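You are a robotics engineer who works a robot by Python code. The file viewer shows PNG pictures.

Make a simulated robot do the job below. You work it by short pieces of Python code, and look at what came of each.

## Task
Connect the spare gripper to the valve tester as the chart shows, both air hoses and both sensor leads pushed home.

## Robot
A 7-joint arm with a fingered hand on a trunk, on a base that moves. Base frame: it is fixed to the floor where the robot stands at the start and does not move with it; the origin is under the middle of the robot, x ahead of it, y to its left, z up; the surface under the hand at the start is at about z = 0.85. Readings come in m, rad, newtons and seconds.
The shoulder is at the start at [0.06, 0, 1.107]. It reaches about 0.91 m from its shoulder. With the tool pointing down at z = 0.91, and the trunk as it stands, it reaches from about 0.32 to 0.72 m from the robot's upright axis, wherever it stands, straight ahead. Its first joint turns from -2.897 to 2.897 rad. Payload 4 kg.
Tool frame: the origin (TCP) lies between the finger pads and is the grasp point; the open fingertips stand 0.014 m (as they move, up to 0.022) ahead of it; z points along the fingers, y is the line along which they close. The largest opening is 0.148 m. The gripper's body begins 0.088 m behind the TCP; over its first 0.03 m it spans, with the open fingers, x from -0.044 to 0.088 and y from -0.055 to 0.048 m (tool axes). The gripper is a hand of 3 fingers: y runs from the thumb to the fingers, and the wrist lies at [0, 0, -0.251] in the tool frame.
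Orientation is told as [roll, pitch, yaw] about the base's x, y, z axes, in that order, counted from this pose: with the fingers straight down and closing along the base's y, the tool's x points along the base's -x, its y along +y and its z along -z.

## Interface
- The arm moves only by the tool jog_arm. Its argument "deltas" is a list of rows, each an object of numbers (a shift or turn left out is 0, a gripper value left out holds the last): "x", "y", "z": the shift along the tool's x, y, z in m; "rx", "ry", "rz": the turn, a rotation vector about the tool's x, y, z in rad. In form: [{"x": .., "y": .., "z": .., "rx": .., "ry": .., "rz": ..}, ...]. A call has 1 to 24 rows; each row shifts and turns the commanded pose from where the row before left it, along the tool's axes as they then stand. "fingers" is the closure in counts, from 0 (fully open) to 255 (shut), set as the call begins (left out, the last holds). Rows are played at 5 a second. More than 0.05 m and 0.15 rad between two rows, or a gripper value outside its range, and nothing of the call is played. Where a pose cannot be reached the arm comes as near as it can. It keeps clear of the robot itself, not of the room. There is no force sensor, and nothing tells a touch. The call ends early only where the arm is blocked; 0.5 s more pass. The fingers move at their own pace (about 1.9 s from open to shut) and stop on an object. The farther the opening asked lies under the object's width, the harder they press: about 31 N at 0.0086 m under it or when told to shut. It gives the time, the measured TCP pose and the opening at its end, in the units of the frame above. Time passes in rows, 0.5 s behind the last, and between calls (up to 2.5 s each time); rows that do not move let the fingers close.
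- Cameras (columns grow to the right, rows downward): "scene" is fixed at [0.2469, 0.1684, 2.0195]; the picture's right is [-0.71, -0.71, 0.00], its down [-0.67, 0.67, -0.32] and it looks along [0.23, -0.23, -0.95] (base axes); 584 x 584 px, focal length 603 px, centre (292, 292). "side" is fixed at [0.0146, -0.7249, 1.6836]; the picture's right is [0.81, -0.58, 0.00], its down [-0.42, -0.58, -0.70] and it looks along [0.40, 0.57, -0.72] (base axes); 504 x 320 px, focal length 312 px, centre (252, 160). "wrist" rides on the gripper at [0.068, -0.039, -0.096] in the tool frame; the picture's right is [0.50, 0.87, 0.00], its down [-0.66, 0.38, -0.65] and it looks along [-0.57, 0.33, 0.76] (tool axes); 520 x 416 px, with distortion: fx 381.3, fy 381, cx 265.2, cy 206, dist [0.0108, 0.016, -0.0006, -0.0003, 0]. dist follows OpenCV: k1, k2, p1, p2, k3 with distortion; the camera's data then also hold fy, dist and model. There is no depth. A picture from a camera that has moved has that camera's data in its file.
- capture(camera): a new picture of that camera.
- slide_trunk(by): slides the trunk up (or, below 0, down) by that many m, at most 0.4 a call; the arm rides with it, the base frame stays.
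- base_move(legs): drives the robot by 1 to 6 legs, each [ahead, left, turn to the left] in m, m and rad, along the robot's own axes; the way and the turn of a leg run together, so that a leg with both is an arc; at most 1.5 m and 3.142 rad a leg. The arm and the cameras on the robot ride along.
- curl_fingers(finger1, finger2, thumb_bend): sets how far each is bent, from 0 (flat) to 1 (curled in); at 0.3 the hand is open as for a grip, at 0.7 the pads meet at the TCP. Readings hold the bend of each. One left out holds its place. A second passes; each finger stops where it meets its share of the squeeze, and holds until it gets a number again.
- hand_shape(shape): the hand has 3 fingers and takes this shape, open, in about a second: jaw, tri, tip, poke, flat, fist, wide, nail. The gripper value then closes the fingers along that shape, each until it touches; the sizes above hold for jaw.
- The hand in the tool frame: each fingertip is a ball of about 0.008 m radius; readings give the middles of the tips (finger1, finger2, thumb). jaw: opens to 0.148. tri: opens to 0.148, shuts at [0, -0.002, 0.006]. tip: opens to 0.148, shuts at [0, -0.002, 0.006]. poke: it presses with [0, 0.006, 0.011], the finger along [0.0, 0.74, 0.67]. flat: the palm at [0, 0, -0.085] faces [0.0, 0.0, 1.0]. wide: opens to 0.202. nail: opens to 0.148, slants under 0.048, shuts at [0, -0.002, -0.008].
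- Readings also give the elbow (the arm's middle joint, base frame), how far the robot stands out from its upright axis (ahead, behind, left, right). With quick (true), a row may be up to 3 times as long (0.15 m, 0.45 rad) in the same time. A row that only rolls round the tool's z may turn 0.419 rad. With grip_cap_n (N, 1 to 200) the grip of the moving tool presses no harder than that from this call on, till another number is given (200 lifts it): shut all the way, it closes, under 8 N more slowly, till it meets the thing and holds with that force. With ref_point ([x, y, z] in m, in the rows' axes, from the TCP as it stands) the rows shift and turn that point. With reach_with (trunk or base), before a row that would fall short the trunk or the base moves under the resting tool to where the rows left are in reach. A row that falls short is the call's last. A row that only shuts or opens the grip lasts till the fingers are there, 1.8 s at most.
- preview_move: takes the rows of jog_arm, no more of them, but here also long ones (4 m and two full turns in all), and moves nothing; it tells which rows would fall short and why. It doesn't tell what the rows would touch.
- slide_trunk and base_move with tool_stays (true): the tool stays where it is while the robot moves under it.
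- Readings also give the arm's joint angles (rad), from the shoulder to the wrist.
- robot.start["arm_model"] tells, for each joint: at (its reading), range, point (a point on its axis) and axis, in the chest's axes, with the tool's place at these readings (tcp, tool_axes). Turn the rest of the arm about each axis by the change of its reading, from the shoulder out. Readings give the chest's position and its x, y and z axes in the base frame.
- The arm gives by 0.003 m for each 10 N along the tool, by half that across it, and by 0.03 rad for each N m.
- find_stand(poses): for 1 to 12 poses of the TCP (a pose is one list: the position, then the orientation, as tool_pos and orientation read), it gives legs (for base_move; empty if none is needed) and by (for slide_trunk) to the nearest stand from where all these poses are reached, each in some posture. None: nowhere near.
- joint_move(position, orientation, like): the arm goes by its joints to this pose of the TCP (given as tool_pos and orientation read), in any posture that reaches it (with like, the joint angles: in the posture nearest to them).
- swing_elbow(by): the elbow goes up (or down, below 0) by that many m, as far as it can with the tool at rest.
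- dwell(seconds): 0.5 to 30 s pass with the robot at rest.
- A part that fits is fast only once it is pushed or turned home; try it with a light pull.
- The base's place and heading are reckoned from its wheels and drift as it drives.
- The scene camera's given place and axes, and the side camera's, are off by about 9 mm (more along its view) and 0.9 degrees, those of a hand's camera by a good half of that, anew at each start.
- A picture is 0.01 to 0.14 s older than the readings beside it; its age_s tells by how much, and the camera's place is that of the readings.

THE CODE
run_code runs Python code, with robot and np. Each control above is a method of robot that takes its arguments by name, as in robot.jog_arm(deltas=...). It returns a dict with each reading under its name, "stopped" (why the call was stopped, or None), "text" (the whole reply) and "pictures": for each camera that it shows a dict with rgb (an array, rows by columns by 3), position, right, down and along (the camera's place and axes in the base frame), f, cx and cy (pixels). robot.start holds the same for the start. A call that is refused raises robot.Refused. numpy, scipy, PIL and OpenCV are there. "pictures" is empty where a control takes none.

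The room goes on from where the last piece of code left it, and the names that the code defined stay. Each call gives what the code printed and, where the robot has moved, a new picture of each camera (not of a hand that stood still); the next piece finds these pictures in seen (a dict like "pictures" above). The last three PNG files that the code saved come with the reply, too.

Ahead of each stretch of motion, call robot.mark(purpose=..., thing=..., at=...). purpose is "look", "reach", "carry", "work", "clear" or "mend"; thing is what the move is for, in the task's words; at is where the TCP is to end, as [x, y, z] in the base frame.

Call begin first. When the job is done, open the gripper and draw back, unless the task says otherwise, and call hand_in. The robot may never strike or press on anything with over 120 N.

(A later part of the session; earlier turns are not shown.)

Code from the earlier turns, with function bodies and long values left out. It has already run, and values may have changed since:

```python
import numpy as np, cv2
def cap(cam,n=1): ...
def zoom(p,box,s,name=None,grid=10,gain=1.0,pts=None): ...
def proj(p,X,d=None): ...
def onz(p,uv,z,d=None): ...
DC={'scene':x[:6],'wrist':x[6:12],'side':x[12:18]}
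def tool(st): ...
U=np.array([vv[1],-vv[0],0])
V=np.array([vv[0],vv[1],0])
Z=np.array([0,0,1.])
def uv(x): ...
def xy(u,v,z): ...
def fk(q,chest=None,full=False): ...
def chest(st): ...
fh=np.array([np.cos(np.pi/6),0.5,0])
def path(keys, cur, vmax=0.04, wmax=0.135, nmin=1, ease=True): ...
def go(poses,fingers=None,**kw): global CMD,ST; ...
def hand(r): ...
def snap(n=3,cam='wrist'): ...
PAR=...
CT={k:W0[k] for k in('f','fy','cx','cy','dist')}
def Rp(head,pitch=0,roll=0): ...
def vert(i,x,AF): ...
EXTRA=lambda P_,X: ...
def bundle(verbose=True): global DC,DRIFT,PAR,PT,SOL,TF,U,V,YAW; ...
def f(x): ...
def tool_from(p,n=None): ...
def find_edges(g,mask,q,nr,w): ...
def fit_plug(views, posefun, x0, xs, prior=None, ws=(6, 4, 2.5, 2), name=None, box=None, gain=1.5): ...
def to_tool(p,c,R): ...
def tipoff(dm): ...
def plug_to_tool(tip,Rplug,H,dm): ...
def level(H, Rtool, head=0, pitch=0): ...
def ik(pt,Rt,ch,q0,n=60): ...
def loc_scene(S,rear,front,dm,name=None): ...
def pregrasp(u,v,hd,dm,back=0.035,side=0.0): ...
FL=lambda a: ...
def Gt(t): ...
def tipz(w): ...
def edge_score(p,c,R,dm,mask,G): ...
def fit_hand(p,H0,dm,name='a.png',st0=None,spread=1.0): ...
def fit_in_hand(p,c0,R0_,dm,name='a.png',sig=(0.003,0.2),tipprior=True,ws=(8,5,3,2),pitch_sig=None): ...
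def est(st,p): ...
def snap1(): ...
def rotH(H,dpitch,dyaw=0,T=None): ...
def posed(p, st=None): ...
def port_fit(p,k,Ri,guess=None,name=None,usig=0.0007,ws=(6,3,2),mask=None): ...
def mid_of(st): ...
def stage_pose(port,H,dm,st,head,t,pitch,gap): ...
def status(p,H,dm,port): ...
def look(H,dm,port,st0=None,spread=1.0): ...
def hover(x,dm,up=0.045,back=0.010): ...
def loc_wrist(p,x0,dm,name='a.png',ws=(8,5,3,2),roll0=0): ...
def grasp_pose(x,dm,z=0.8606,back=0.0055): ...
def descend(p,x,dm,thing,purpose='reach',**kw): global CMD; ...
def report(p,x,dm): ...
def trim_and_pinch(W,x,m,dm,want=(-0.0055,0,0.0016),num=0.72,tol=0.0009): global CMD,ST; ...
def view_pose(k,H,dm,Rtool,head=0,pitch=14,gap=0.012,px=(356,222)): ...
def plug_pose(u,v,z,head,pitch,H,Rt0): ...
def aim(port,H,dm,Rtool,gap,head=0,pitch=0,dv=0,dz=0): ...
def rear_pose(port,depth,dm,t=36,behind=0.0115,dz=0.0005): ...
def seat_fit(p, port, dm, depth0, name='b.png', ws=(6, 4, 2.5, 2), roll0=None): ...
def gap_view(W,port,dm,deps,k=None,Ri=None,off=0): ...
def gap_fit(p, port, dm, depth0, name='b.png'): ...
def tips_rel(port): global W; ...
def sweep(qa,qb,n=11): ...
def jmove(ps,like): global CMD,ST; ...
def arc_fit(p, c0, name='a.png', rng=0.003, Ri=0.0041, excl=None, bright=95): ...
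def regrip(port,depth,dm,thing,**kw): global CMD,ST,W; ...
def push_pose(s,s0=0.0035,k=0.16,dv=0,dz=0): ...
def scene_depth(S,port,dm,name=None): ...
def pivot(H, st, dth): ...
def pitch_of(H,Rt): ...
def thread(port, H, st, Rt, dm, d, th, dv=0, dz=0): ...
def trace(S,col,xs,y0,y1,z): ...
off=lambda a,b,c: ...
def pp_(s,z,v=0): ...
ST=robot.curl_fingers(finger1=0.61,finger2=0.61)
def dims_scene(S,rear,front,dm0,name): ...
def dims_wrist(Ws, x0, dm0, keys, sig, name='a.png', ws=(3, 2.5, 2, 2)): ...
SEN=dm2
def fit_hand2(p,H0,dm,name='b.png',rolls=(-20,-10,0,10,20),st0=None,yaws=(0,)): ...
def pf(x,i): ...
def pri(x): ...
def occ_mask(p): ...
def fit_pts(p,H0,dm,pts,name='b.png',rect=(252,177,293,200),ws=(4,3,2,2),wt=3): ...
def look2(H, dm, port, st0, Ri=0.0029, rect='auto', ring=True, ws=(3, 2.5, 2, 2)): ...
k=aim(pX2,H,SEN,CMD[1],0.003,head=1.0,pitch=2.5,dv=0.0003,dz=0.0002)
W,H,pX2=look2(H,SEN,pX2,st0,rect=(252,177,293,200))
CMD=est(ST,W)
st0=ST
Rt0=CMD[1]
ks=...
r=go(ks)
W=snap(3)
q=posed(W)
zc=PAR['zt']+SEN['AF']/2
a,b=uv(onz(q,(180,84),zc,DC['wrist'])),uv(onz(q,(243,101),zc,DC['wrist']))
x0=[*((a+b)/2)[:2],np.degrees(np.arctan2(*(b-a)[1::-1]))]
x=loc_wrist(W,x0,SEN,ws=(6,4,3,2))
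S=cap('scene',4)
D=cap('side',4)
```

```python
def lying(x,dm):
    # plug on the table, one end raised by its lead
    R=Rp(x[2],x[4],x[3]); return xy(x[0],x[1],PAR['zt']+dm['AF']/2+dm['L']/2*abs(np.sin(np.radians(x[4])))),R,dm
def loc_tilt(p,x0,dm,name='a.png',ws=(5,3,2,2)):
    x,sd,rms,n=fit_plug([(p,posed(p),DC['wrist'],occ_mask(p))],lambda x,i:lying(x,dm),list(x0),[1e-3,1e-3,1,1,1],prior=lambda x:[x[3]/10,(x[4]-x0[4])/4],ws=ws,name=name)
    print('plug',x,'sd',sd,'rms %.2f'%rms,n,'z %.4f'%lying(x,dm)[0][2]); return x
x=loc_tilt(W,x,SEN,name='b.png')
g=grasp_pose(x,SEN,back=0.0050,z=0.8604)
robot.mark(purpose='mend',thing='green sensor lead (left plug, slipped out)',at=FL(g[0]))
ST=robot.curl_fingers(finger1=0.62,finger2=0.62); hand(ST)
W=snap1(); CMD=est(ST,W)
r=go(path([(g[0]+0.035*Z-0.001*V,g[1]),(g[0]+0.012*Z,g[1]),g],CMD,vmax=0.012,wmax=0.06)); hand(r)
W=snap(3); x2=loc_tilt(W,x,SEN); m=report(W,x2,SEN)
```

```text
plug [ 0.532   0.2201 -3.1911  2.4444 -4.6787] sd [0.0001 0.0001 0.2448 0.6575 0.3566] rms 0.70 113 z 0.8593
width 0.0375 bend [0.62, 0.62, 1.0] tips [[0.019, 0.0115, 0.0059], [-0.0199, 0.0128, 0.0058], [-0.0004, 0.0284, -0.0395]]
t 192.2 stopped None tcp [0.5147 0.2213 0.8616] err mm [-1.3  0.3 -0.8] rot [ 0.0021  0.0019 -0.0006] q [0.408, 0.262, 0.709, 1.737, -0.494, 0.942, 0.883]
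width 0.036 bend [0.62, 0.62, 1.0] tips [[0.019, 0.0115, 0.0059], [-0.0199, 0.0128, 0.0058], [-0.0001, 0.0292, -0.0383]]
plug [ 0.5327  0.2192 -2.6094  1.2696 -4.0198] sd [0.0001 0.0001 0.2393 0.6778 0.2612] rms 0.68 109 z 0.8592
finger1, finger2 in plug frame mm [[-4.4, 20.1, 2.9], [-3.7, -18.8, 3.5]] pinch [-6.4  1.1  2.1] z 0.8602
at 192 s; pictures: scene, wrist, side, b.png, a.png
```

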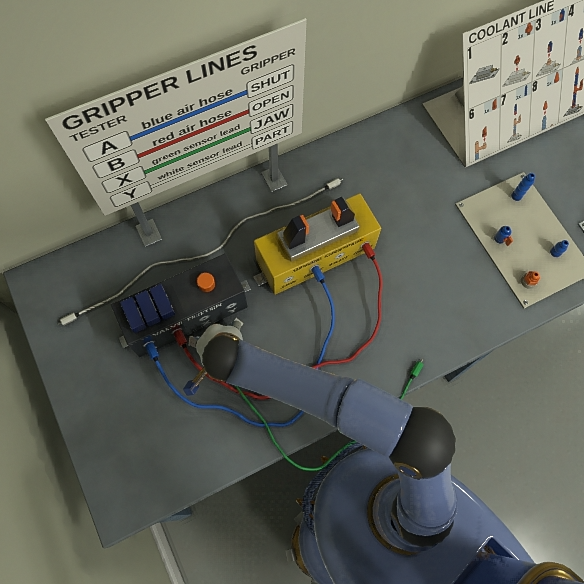

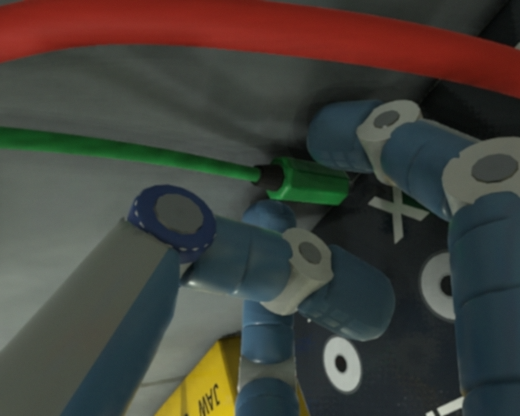

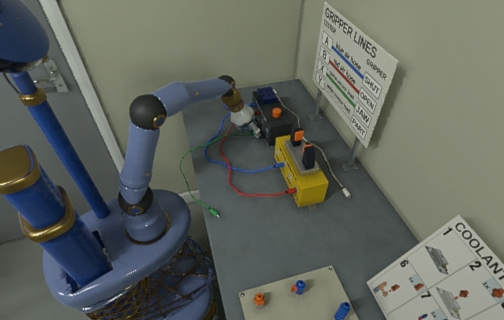

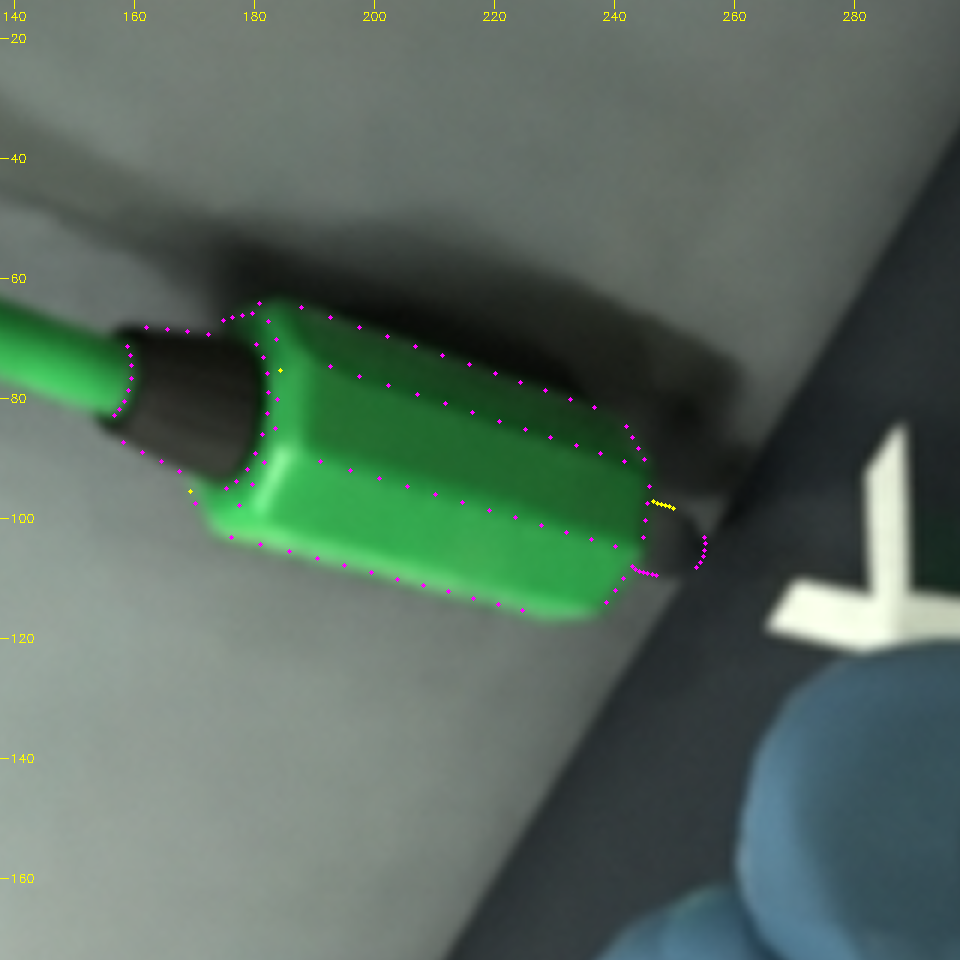

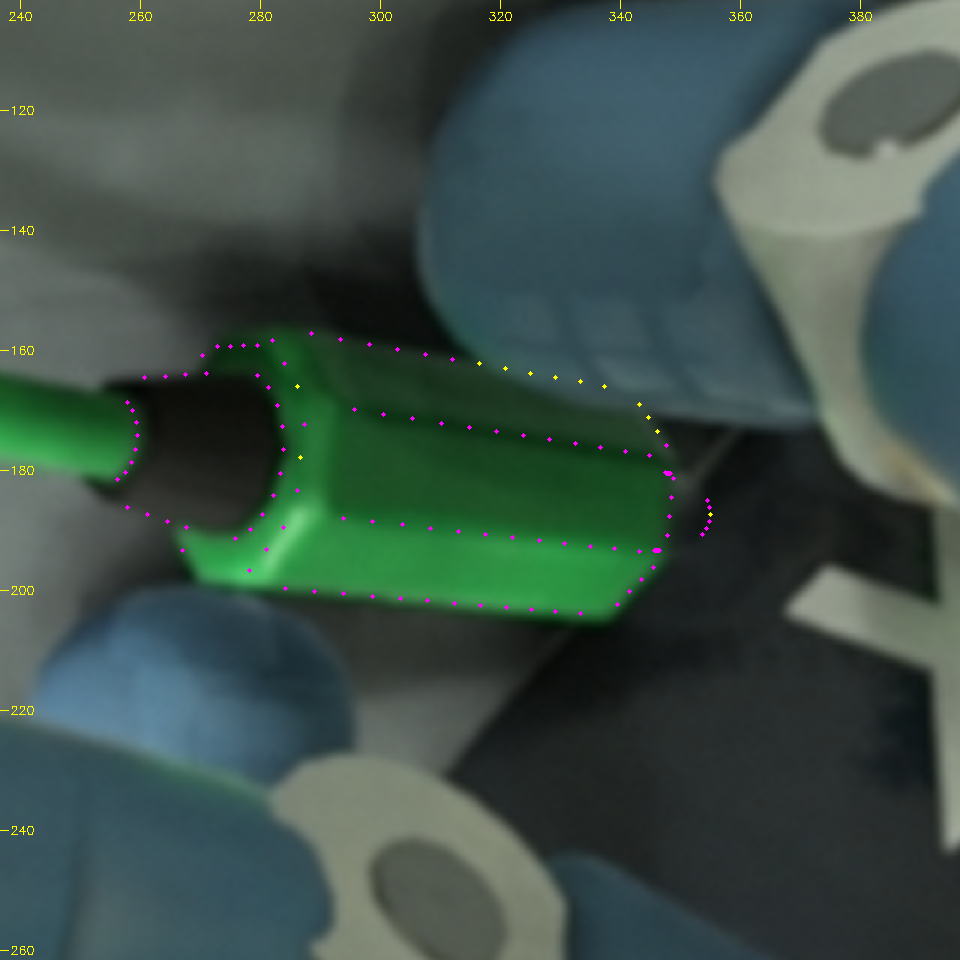

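```python
def pinch2(W,x,m,dm,want,num=0.72,tol=0.0009):
    global CMD,ST
    CMD=est(W['st'],W); d=np.array(want)-m
    if np.abs(d).max()>tol: go([(CMD[0]+Rp(x[2])@d,CMD[1])])
    ST=robot.curl_fingers(finger1=num,finger2=num); hand(ST)
    W2_=snap(2); pt,Rt=est(ST,W2_); c,R,_=lying(x,dm)
    H=fit_hand(W2_,(Rt.T@(c-pt)+[0,-0.001,0],Rt.T@R),dm)
    T=np.array(ST['fingertips']); print('tip distance',np.linalg.norm(T[0]-T[1])); return W2_,H
W,H=pinch2(W,x2,m,SEN,(-0.0052,0,0.0021)); status(W,H,SEN,pX2)
```

```text
t 192.9 stopped None tcp [0.5179 0.2201 0.8619] err mm [ 1.4  0.  -0.3] rot [-0.0008  0.0001 -0.0003] q [0.408, 0.267, 0.707, 1.73, -0.496, 0.946, 0.881]
width 0.0371 bend [0.64, 0.65, 1.0] tips [[0.0157, 0.009, 0.0079], [-0.0136, 0.0081, 0.0077], [0.001, 0.0288, -0.038]]
scores [np.float64(2.78), np.float64(2.77), np.float64(2.77), np.float64(2.75), np.float64(2.73), np.float64(2.7)]
rms 0.77 101 world centre [0.5315 0.2209 0.8597] head -5.1 pitch -3.2 tips in plug frame mm [[-2.4, 14.9, 0.4], [-2.3, -14.4, 0.5]] pin tip in tool mm [-0.1 33.1 19.9]
tip distance 0.029314501530812356
tip - port mm (u,v,z) [ -5.7  -8.3 -48.4] plug head -5.1 pitch -3.2 hand head -3.3 tilt 22.1
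at 194 s; pictures: scene, wrist, side, a.png
```

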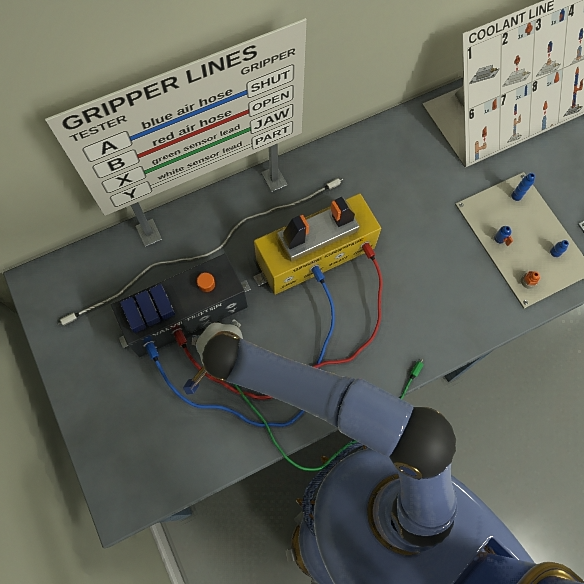

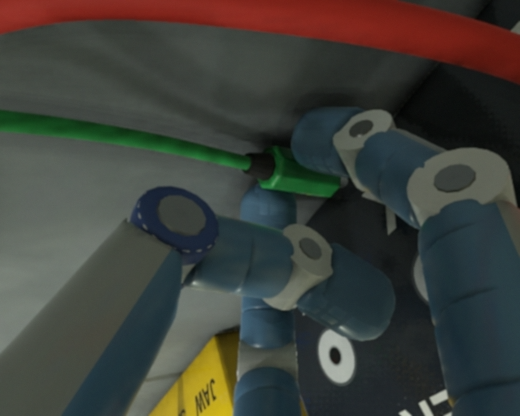

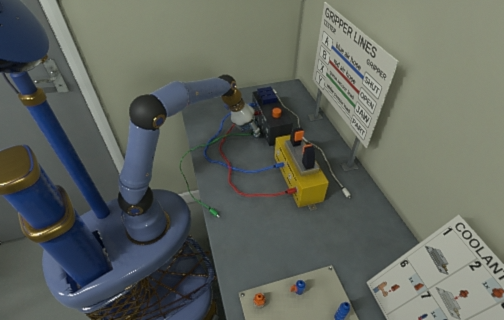

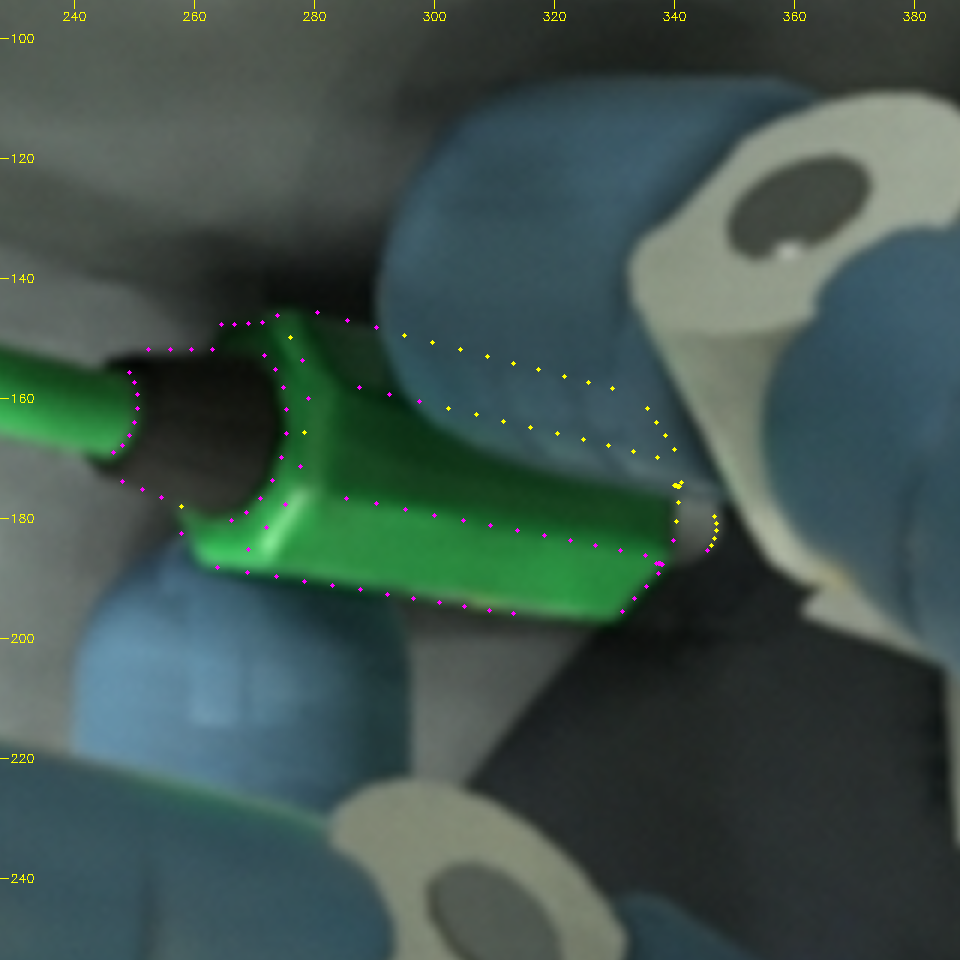

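```python
CMD=est(ST,W); c0=CMD; st0=ST
r=go([(c0[0]+z*1e-3*Z,c0[1]) for z in (0.4,0.8,1.1,1.4,1.7)]); hand(r)
T=np.array(ST['fingertips']); print('tip distance',np.linalg.norm(T[0]-T[1]))
W=snap(2); H=fit_hand(W,H,SEN,st0=st0); status(W,H,SEN,pX2)
```

```text
t 195.2 stopped None tcp [0.5182 0.2191 0.8668] err mm [ 0.5 -1.8  0.8] rot [0.0007 0.0034 0.0007] q [0.415, 0.26, 0.707, 1.724, -0.485, 0.949, 0.869]
width 0.0388 bend [0.64, 0.64, 1.0] tips [[0.0164, 0.0082, 0.0094], [-0.0164, 0.0081, 0.0083], [0.001, 0.0288, -0.038]]
tip distance 0.03281859229156547
scores [np.float64(2.78), np.float64(2.77), np.float64(2.76), np.float64(2.76), np.float64(2.76), np.float64(2.76)]
rms 0.75 101 world centre [0.5332 0.2182 0.8585] head -2.9 pitch -5.1 tips in plug frame mm [[-3.8, 16.4, 0.6], [-4.6, -16.4, 1.4]] pin tip in tool mm [ 0.2 33.8 23. ]
tip - port mm (u,v,z) [ -3.4 -10.  -49.2] plug head -2.9 pitch -5.1 hand head -3.3 tilt 22.0
at 195 s; pictures: scene, wrist, side, a.png
```

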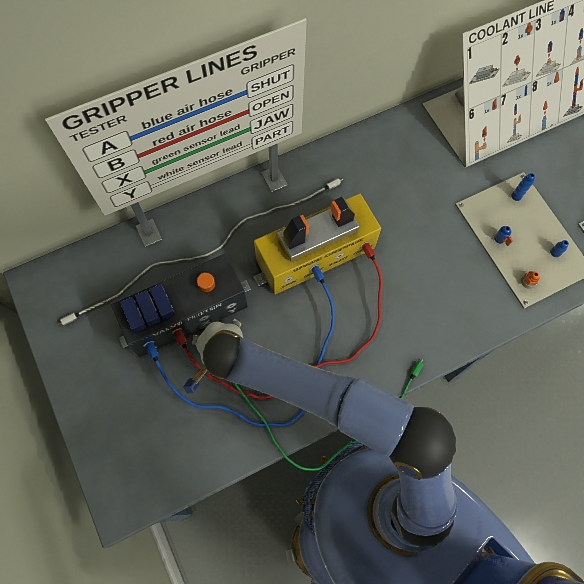

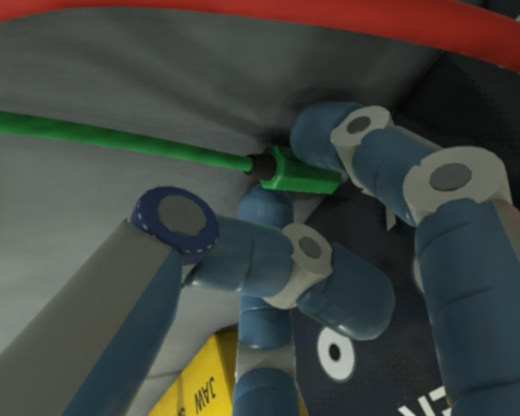

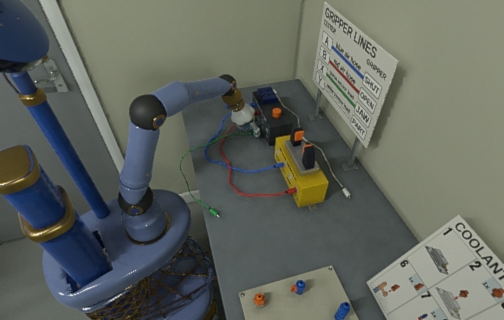

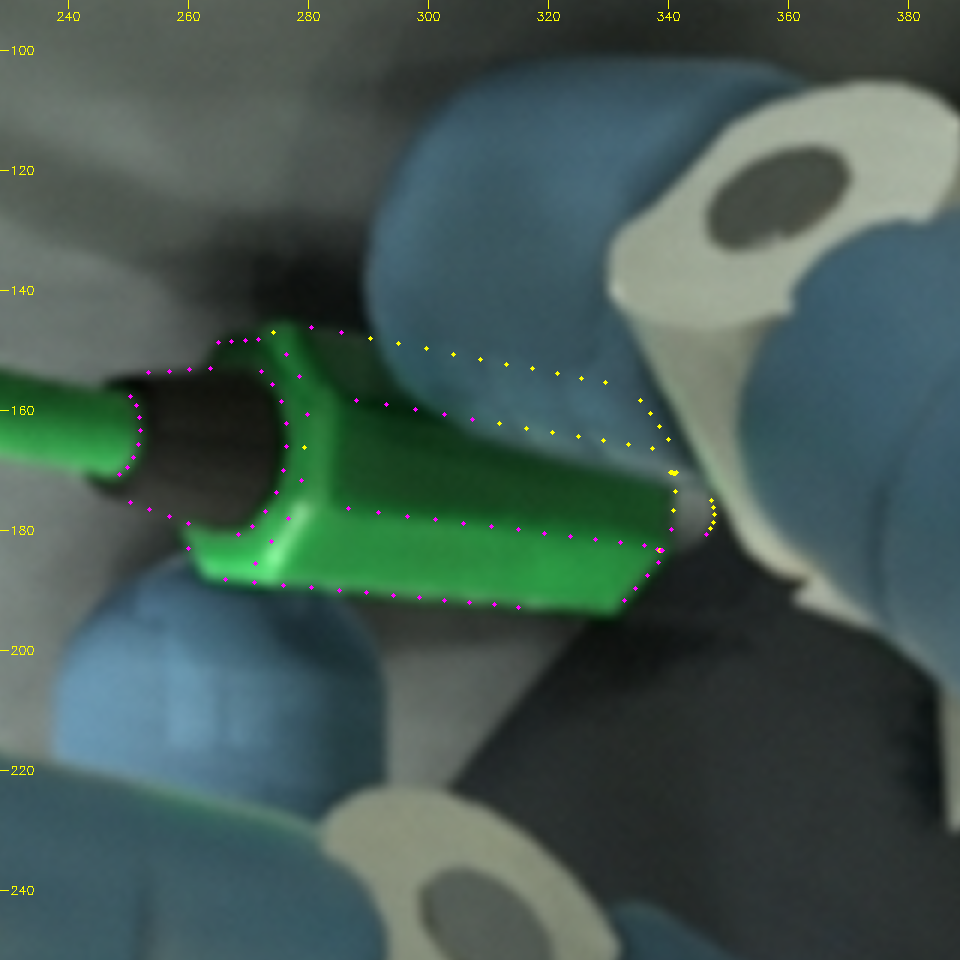

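```python
c0=CMD; st0=ST
r=go([(c0[0]+z*1e-3*Z,c0[1]) for z in (0.4,0.8,1.2,1.6,2.0)]); hand(r)
T=np.array(ST['fingertips']); print('tip distance',np.linalg.norm(T[0]-T[1]))
W=snap(2); H=fit_hand(W,H,SEN,st0=st0); status(W,H,SEN,pX2); print(uv(est(ST,W)[0]))
```

```text
t 196.7 stopped None tcp [0.517  0.2189 0.8664] err mm [-0.7 -2.  -1.6] rot [-0.0024  0.0016 -0.0013] q [0.414, 0.26, 0.709, 1.723, -0.483, 0.956, 0.867]
width 0.0408 bend [0.62, 0.66, 1.0] tips [[0.0187, 0.0057, 0.0104], [-0.0124, 0.0063, 0.0093], [0.001, 0.0288, -0.038]]
tip distance 0.03112523092283815
scores [np.float64(2.87), np.float64(2.87), np.float64(2.87), np.float64(2.85), np.float64(2.85), np.float64(2.84)]
rms 0.71 110 world centre [0.5309 0.2209 0.8592] head -6.0 pitch -5.3 tips in plug frame mm [[-5.6, 15.6, -1.3], [-4.1, -15.4, 0.4]] pin tip in tool mm [ 1.7 32.7 23. ]
tip - port mm (u,v,z) [ -5.7  -8.4 -49.5] plug head -6.0 pitch -5.2 hand head -3.3 tilt 21.9
[0.5167 0.2192 0.8664]
at 197 s; pictures: scene, wrist, side, a.png
```

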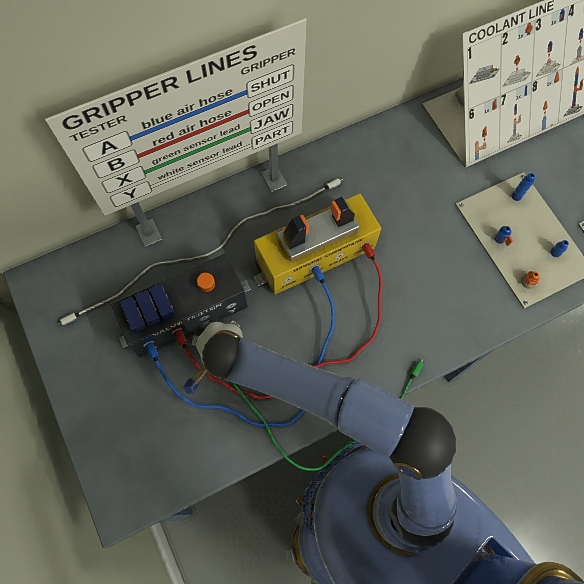

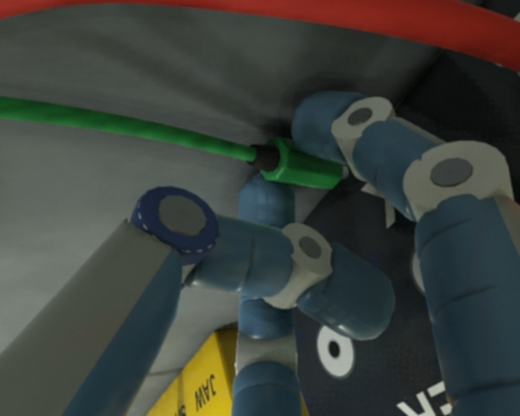

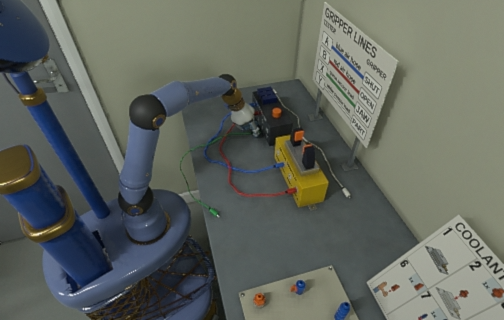

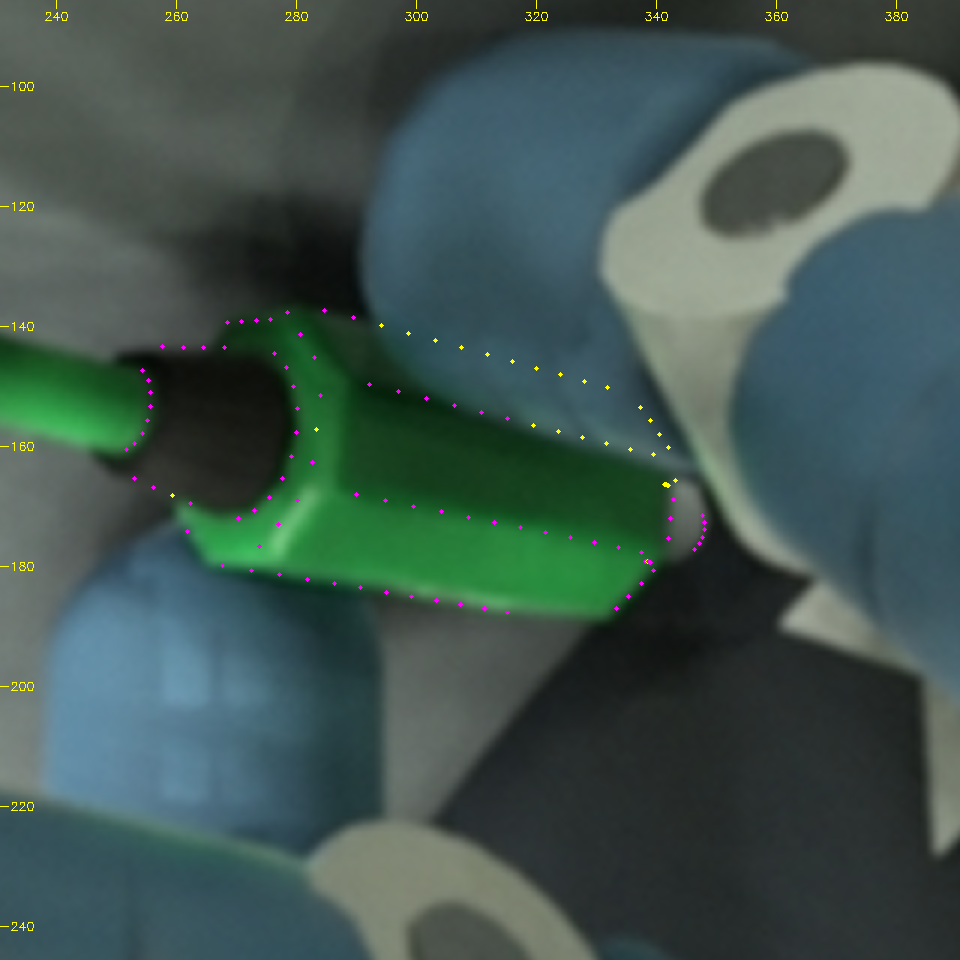

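```python
robot.mark(purpose='mend',thing='green sensor lead (left plug): pinch anew',at=FL(g[0]+0.001*Z))
ST=robot.curl_fingers(finger1=0.62,finger2=0.62); hand(ST)
W=snap(3); x2=loc_tilt(W,x2,SEN,ws=(8,5,3,2)); m=report(W,x2,SEN)
a,Ra=tool_from(W); b,Rb=tool(ST); c,Rc=fk(ST['joint angles'],chest(ST)); print(uv(a),uv(b),uv(c))
```

```text
width 0.0361 bend [0.62, 0.62, 1.0] tips [[0.0198, 0.0123, 0.0063], [-0.019, 0.0109, 0.0061], [0.001, 0.0288, -0.038]]
plug [ 0.5315  0.2213 -3.0037  0.922  -4.8503] sd [0.0002 0.0001 0.3893 0.6245 0.4135] rms 0.80 86 z 0.8594
finger1, finger2 in plug frame mm [[-0.5, 16.8, 6.8], [-2.0, -22.0, 6.4]] pinch [-3.3 -2.9  6. ] z 0.8641
[0.517  0.2188 0.8657] [0.5172 0.219  0.866 ] [0.5171 0.2196 0.8667]
at 198 s; pictures: scene, wrist, side, a.png
```

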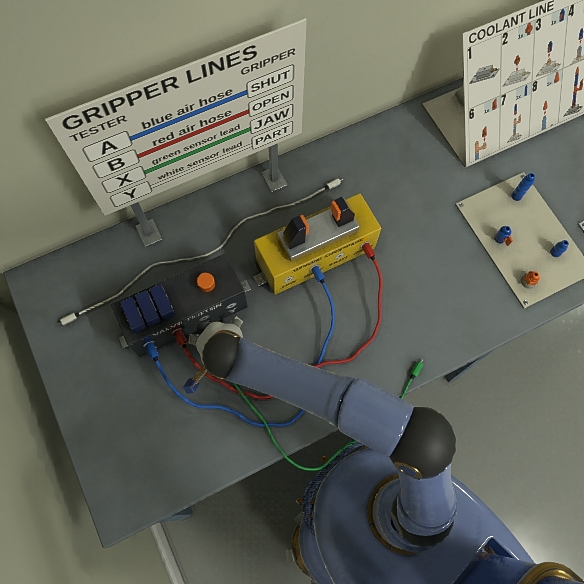

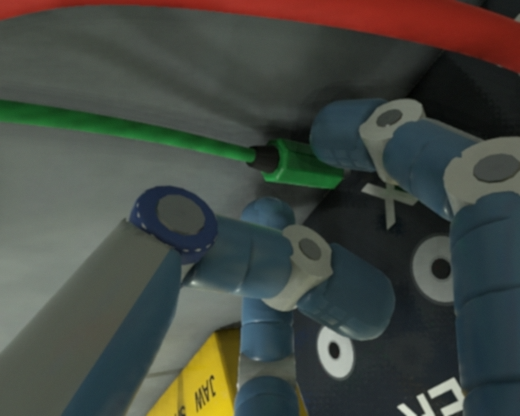

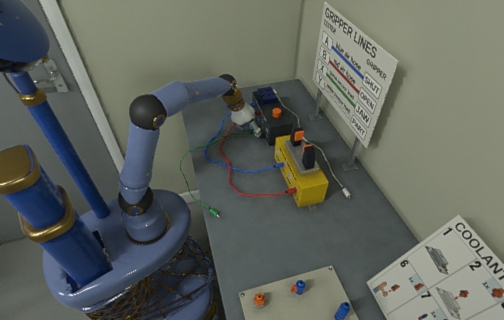

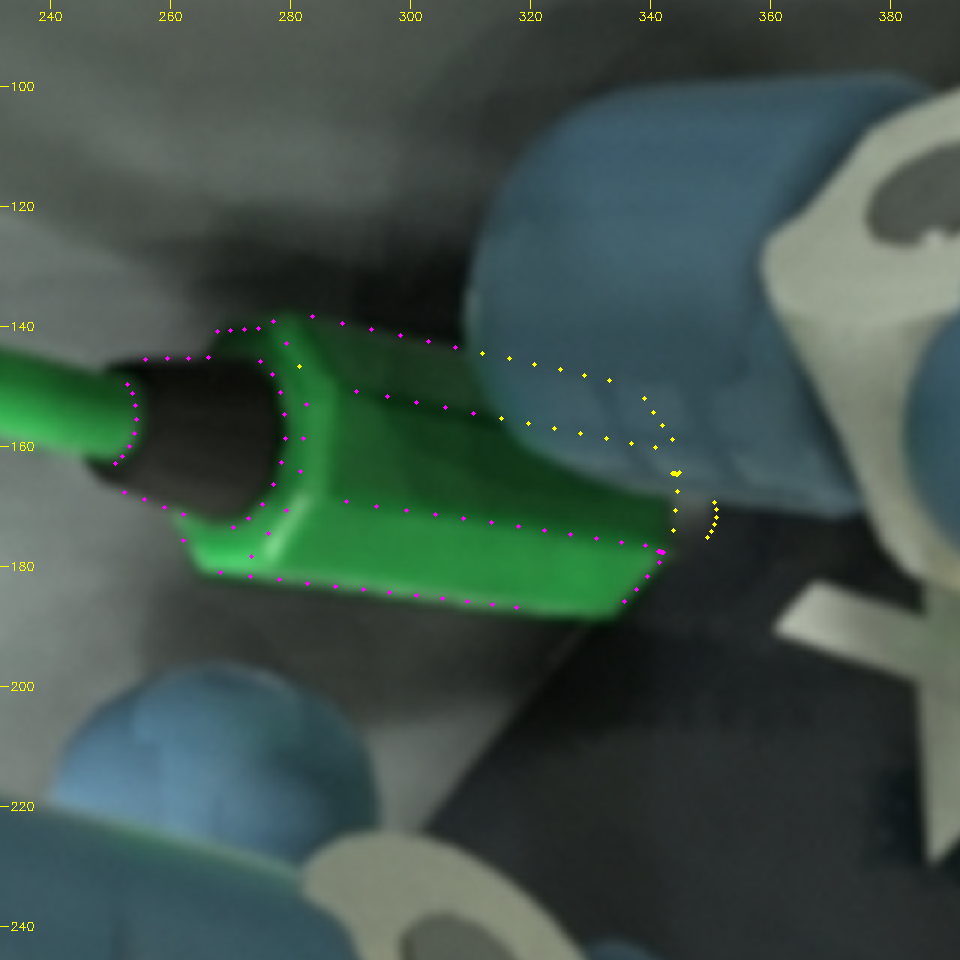

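```python
W,H=pinch2(W,x2,m,SEN,(-0.0052,0,m[2]-0.0027)); status(W,H,SEN,pX2); print(uv(est(ST,W)[0]))
```

```text
t 198.5 stopped None tcp [0.5152 0.2218 0.864 ] err mm [-0.1 -0.4  0.5] rot [-0.0022 -0.0032 -0.0007] q [0.403, 0.262, 0.707, 1.726, -0.492, 0.953, 0.883]
width 0.0383 bend [0.66, 0.68, 1.0] tips [[0.0129, 0.0054, 0.0084], [-0.0106, 0.0033, 0.007], [-0.0005, 0.027, -0.0377]]
scores [np.float64(2.79), np.float64(2.79), np.float64(2.79), np.float64(2.79), np.float64(2.74), np.float64(2.74)]
rms 0.68 94 world centre [0.528  0.2232 0.8601] head -8.5 pitch -1.9 tips in plug frame mm [[-4.6, 12.1, 0.5], [-4.9, -11.6, 1.1]] pin tip in tool mm [-1.8 31.1 20.4]
tip distance 0.023635143325141907
tip - port mm (u,v,z) [ -8.9  -8.3 -47.8] plug head -8.5 pitch -1.8 hand head -3.3 tilt 22.0
[0.5162 0.2226 0.8662]
at 199 s; pictures: scene, wrist, side, a.png
```

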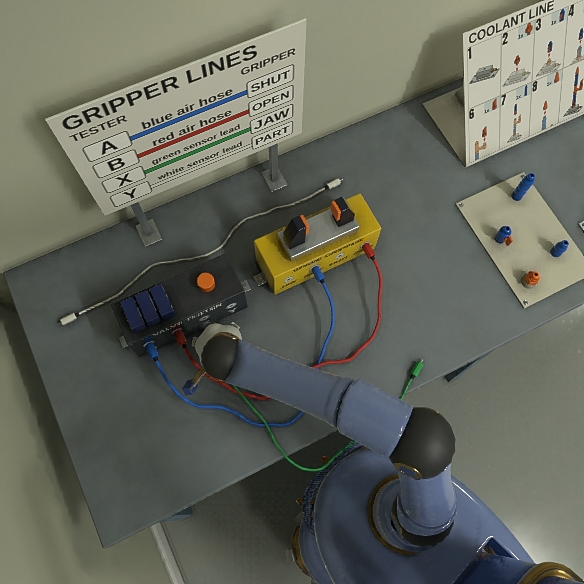

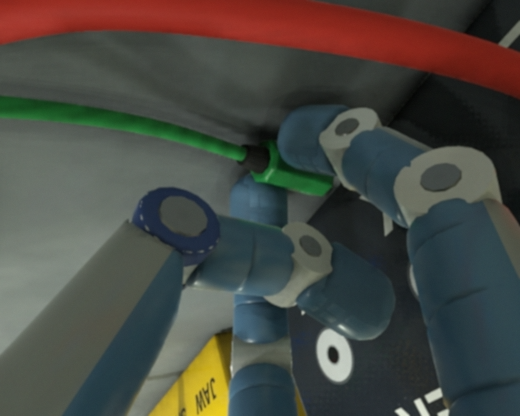

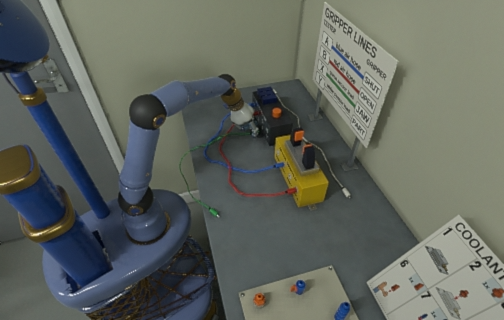

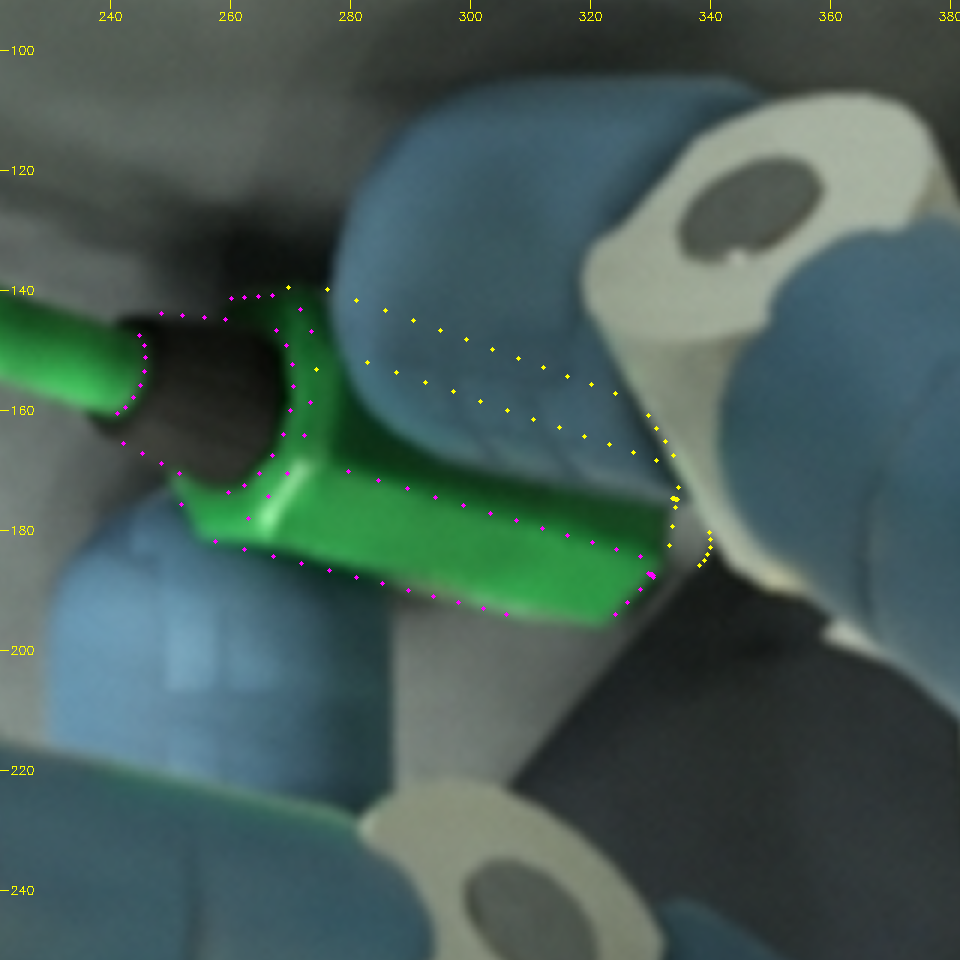

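```python
Rt0=CMD[1]; st0=ST; pX=pX2.copy(); pX=xy(0.5615,0.2268,0.9063)
kX=aim(pX,H,SEN,Rt0,0.005,head=-1.5,pitch=2.5)
keys=[plug_pose(0.5265,0.2225,0.872,-7,0,H,Rt0),plug_pose(0.528,0.2245,0.897,-3,3,H,Rt0),kX]
pp=path(keys,CMD,vmax=0.011,wmax=0.06); print(len(pp))
robot.mark(purpose='carry',thing='green sensor lead to tester port X',at=FL(kX[0]))
r=go(pp); hand(r)
W,H,pX2=look2(H,SEN,pX,st0,ws=(6,4,3,2,2))
```

```text
5
t 200.9 stopped None tcp [0.5211 0.2258 0.9109] err mm [ 1.6 -0.4  0.1] rot [-0.0006 -0.0062 -0.0033] q [0.445, 0.185, 0.73, 1.689, -0.438, 0.946, 0.71]
width 0.0385 bend [0.66, 0.68, 1.0] tips [[0.0134, 0.004, 0.0079], [-0.0102, 0.0019, 0.007], [-0.0005, 0.027, -0.0377]]
rms 0.72 69 sd [0.36 0.18 0.29] [0.9 0.5 0.4] tips in plug frame [[-4.6, 11.9, 0.1], [-5.5, -11.8, 0.2]] resid []
ring [0.5615 0.2259 0.9066] shift mm [-0.9  0.3] sd [0.05 0.05] n 42 med 0.24
tip - port mm (u,v,z) [-4.6  2.  -0.4] plug head 0.2 pitch 0.3 hand head 3.7 tilt 26.5
at 201 s; pictures: scene, wrist, side, b.png, c.png
```

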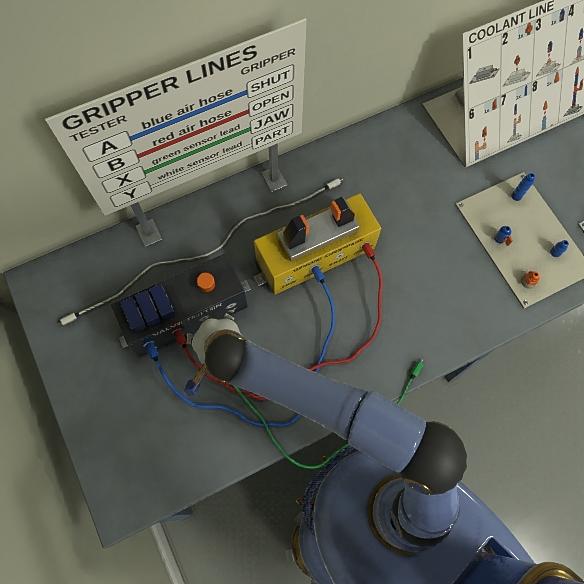

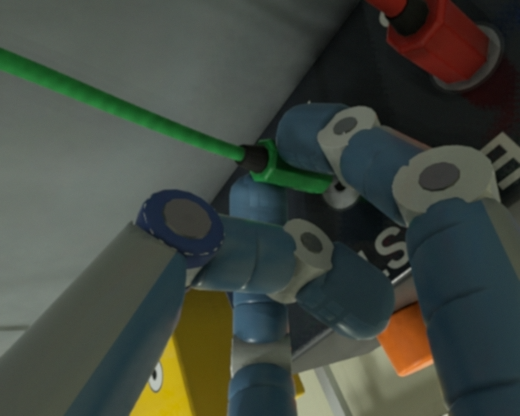

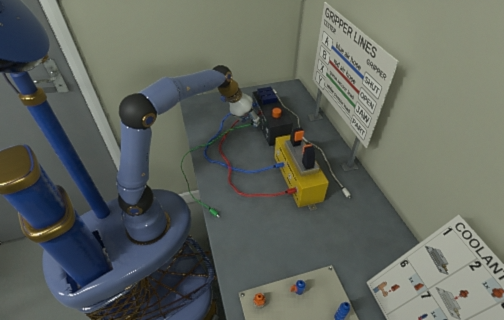

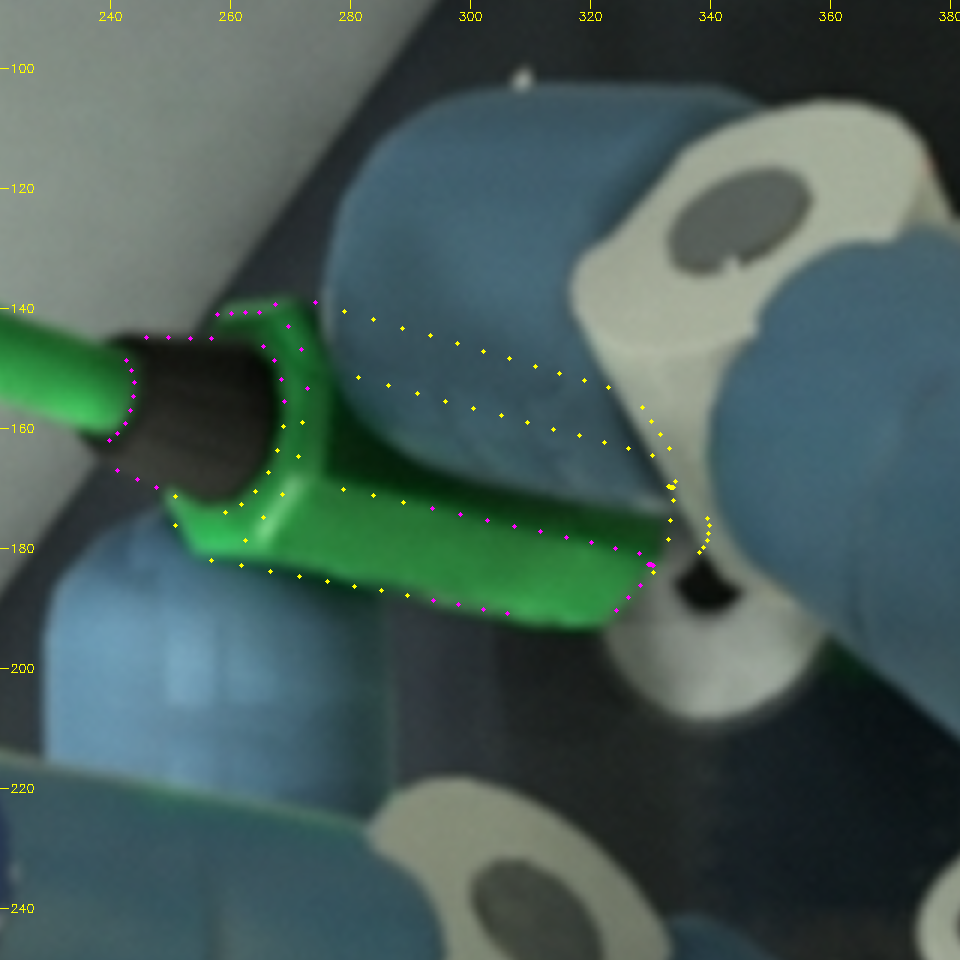

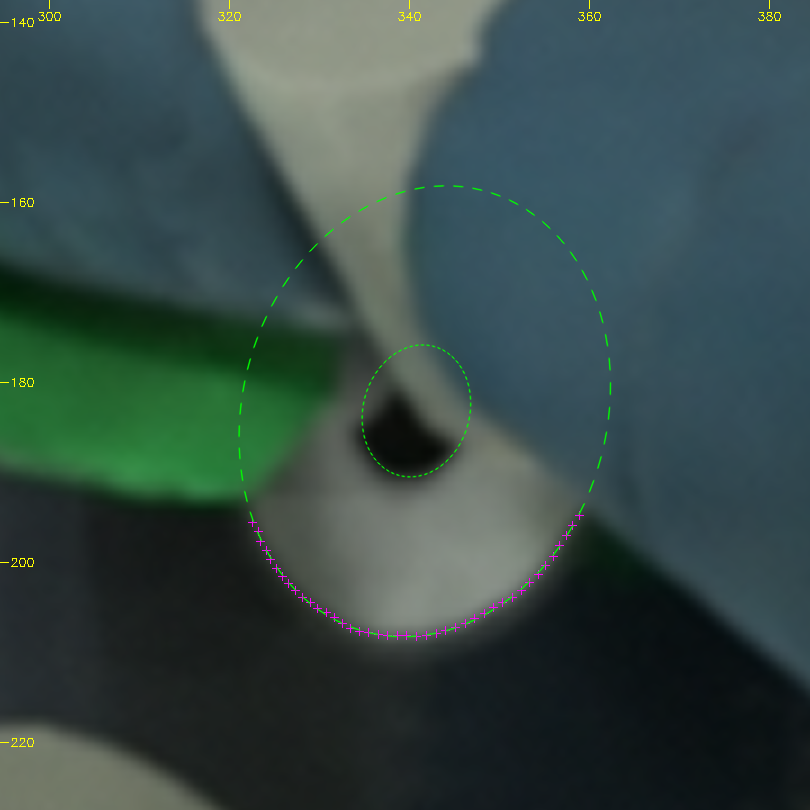

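```python
CMD=est(ST,W); st0=ST; Rt0=CMD[1]; H0=H
ks=[thread(pX2,H,st0,Rt0,SEN,d*1e-3,th,dv=dv*1e-3,dz=dz*1e-3) for d,th,dv,dz in [(-3.5,0.3,0.7,0.3),(-2,0.3,0.3,0.4),(-0.5,0.3,0.3,0.4),(1,0.3,0.3,0.4),(2.5,0.3,0.3,0.4),(3.5,0.3,0.3,0.4)]]
robot.mark(purpose='work',thing='green sensor lead into tester port X',at=FL(ks[-1][0]+0.006*U))
r=go(ks); hand(r)
W,H2,pX3=look2(H,SEN,pX2,st0,ws=(5,3.5,2.5,2))
zoom(W,(290,150,370,220),14,'a.png',10,2.2)
```

```text
t 202.2 stopped None tcp [0.5282 0.2249 0.9114] err mm [-0.9  0.6 -0.9] rot [0.0019 0.0015 0.0012] q [0.443, 0.204, 0.724, 1.667, -0.445, 0.951, 0.702]
width 0.0398 bend [0.68, 0.7, 1.0] tips [[0.0121, 0.0017, 0.0071], [-0.0103, 0.0015, 0.0064], [-0.0005, 0.0278, -0.0404]]
rms 0.39 53 sd [0.37 0.21 0.28] [2.2 0.7 0.8] tips in plug frame [[-7.7, 11.5, 0.6], [-7.0, -10.4, 5.3]] resid []
ring [0.5615 0.2269 0.9067] shift mm [1.  0.1] sd [0.08 0.07] n 27 med 0.01
tip - port mm (u,v,z) [ 3.8 -0.9 -0.4] plug head 0.4 pitch 4.0 hand head 3.7 tilt 26.5
at 202 s; pictures: scene, wrist, side, b.png, c.png, a.png
```

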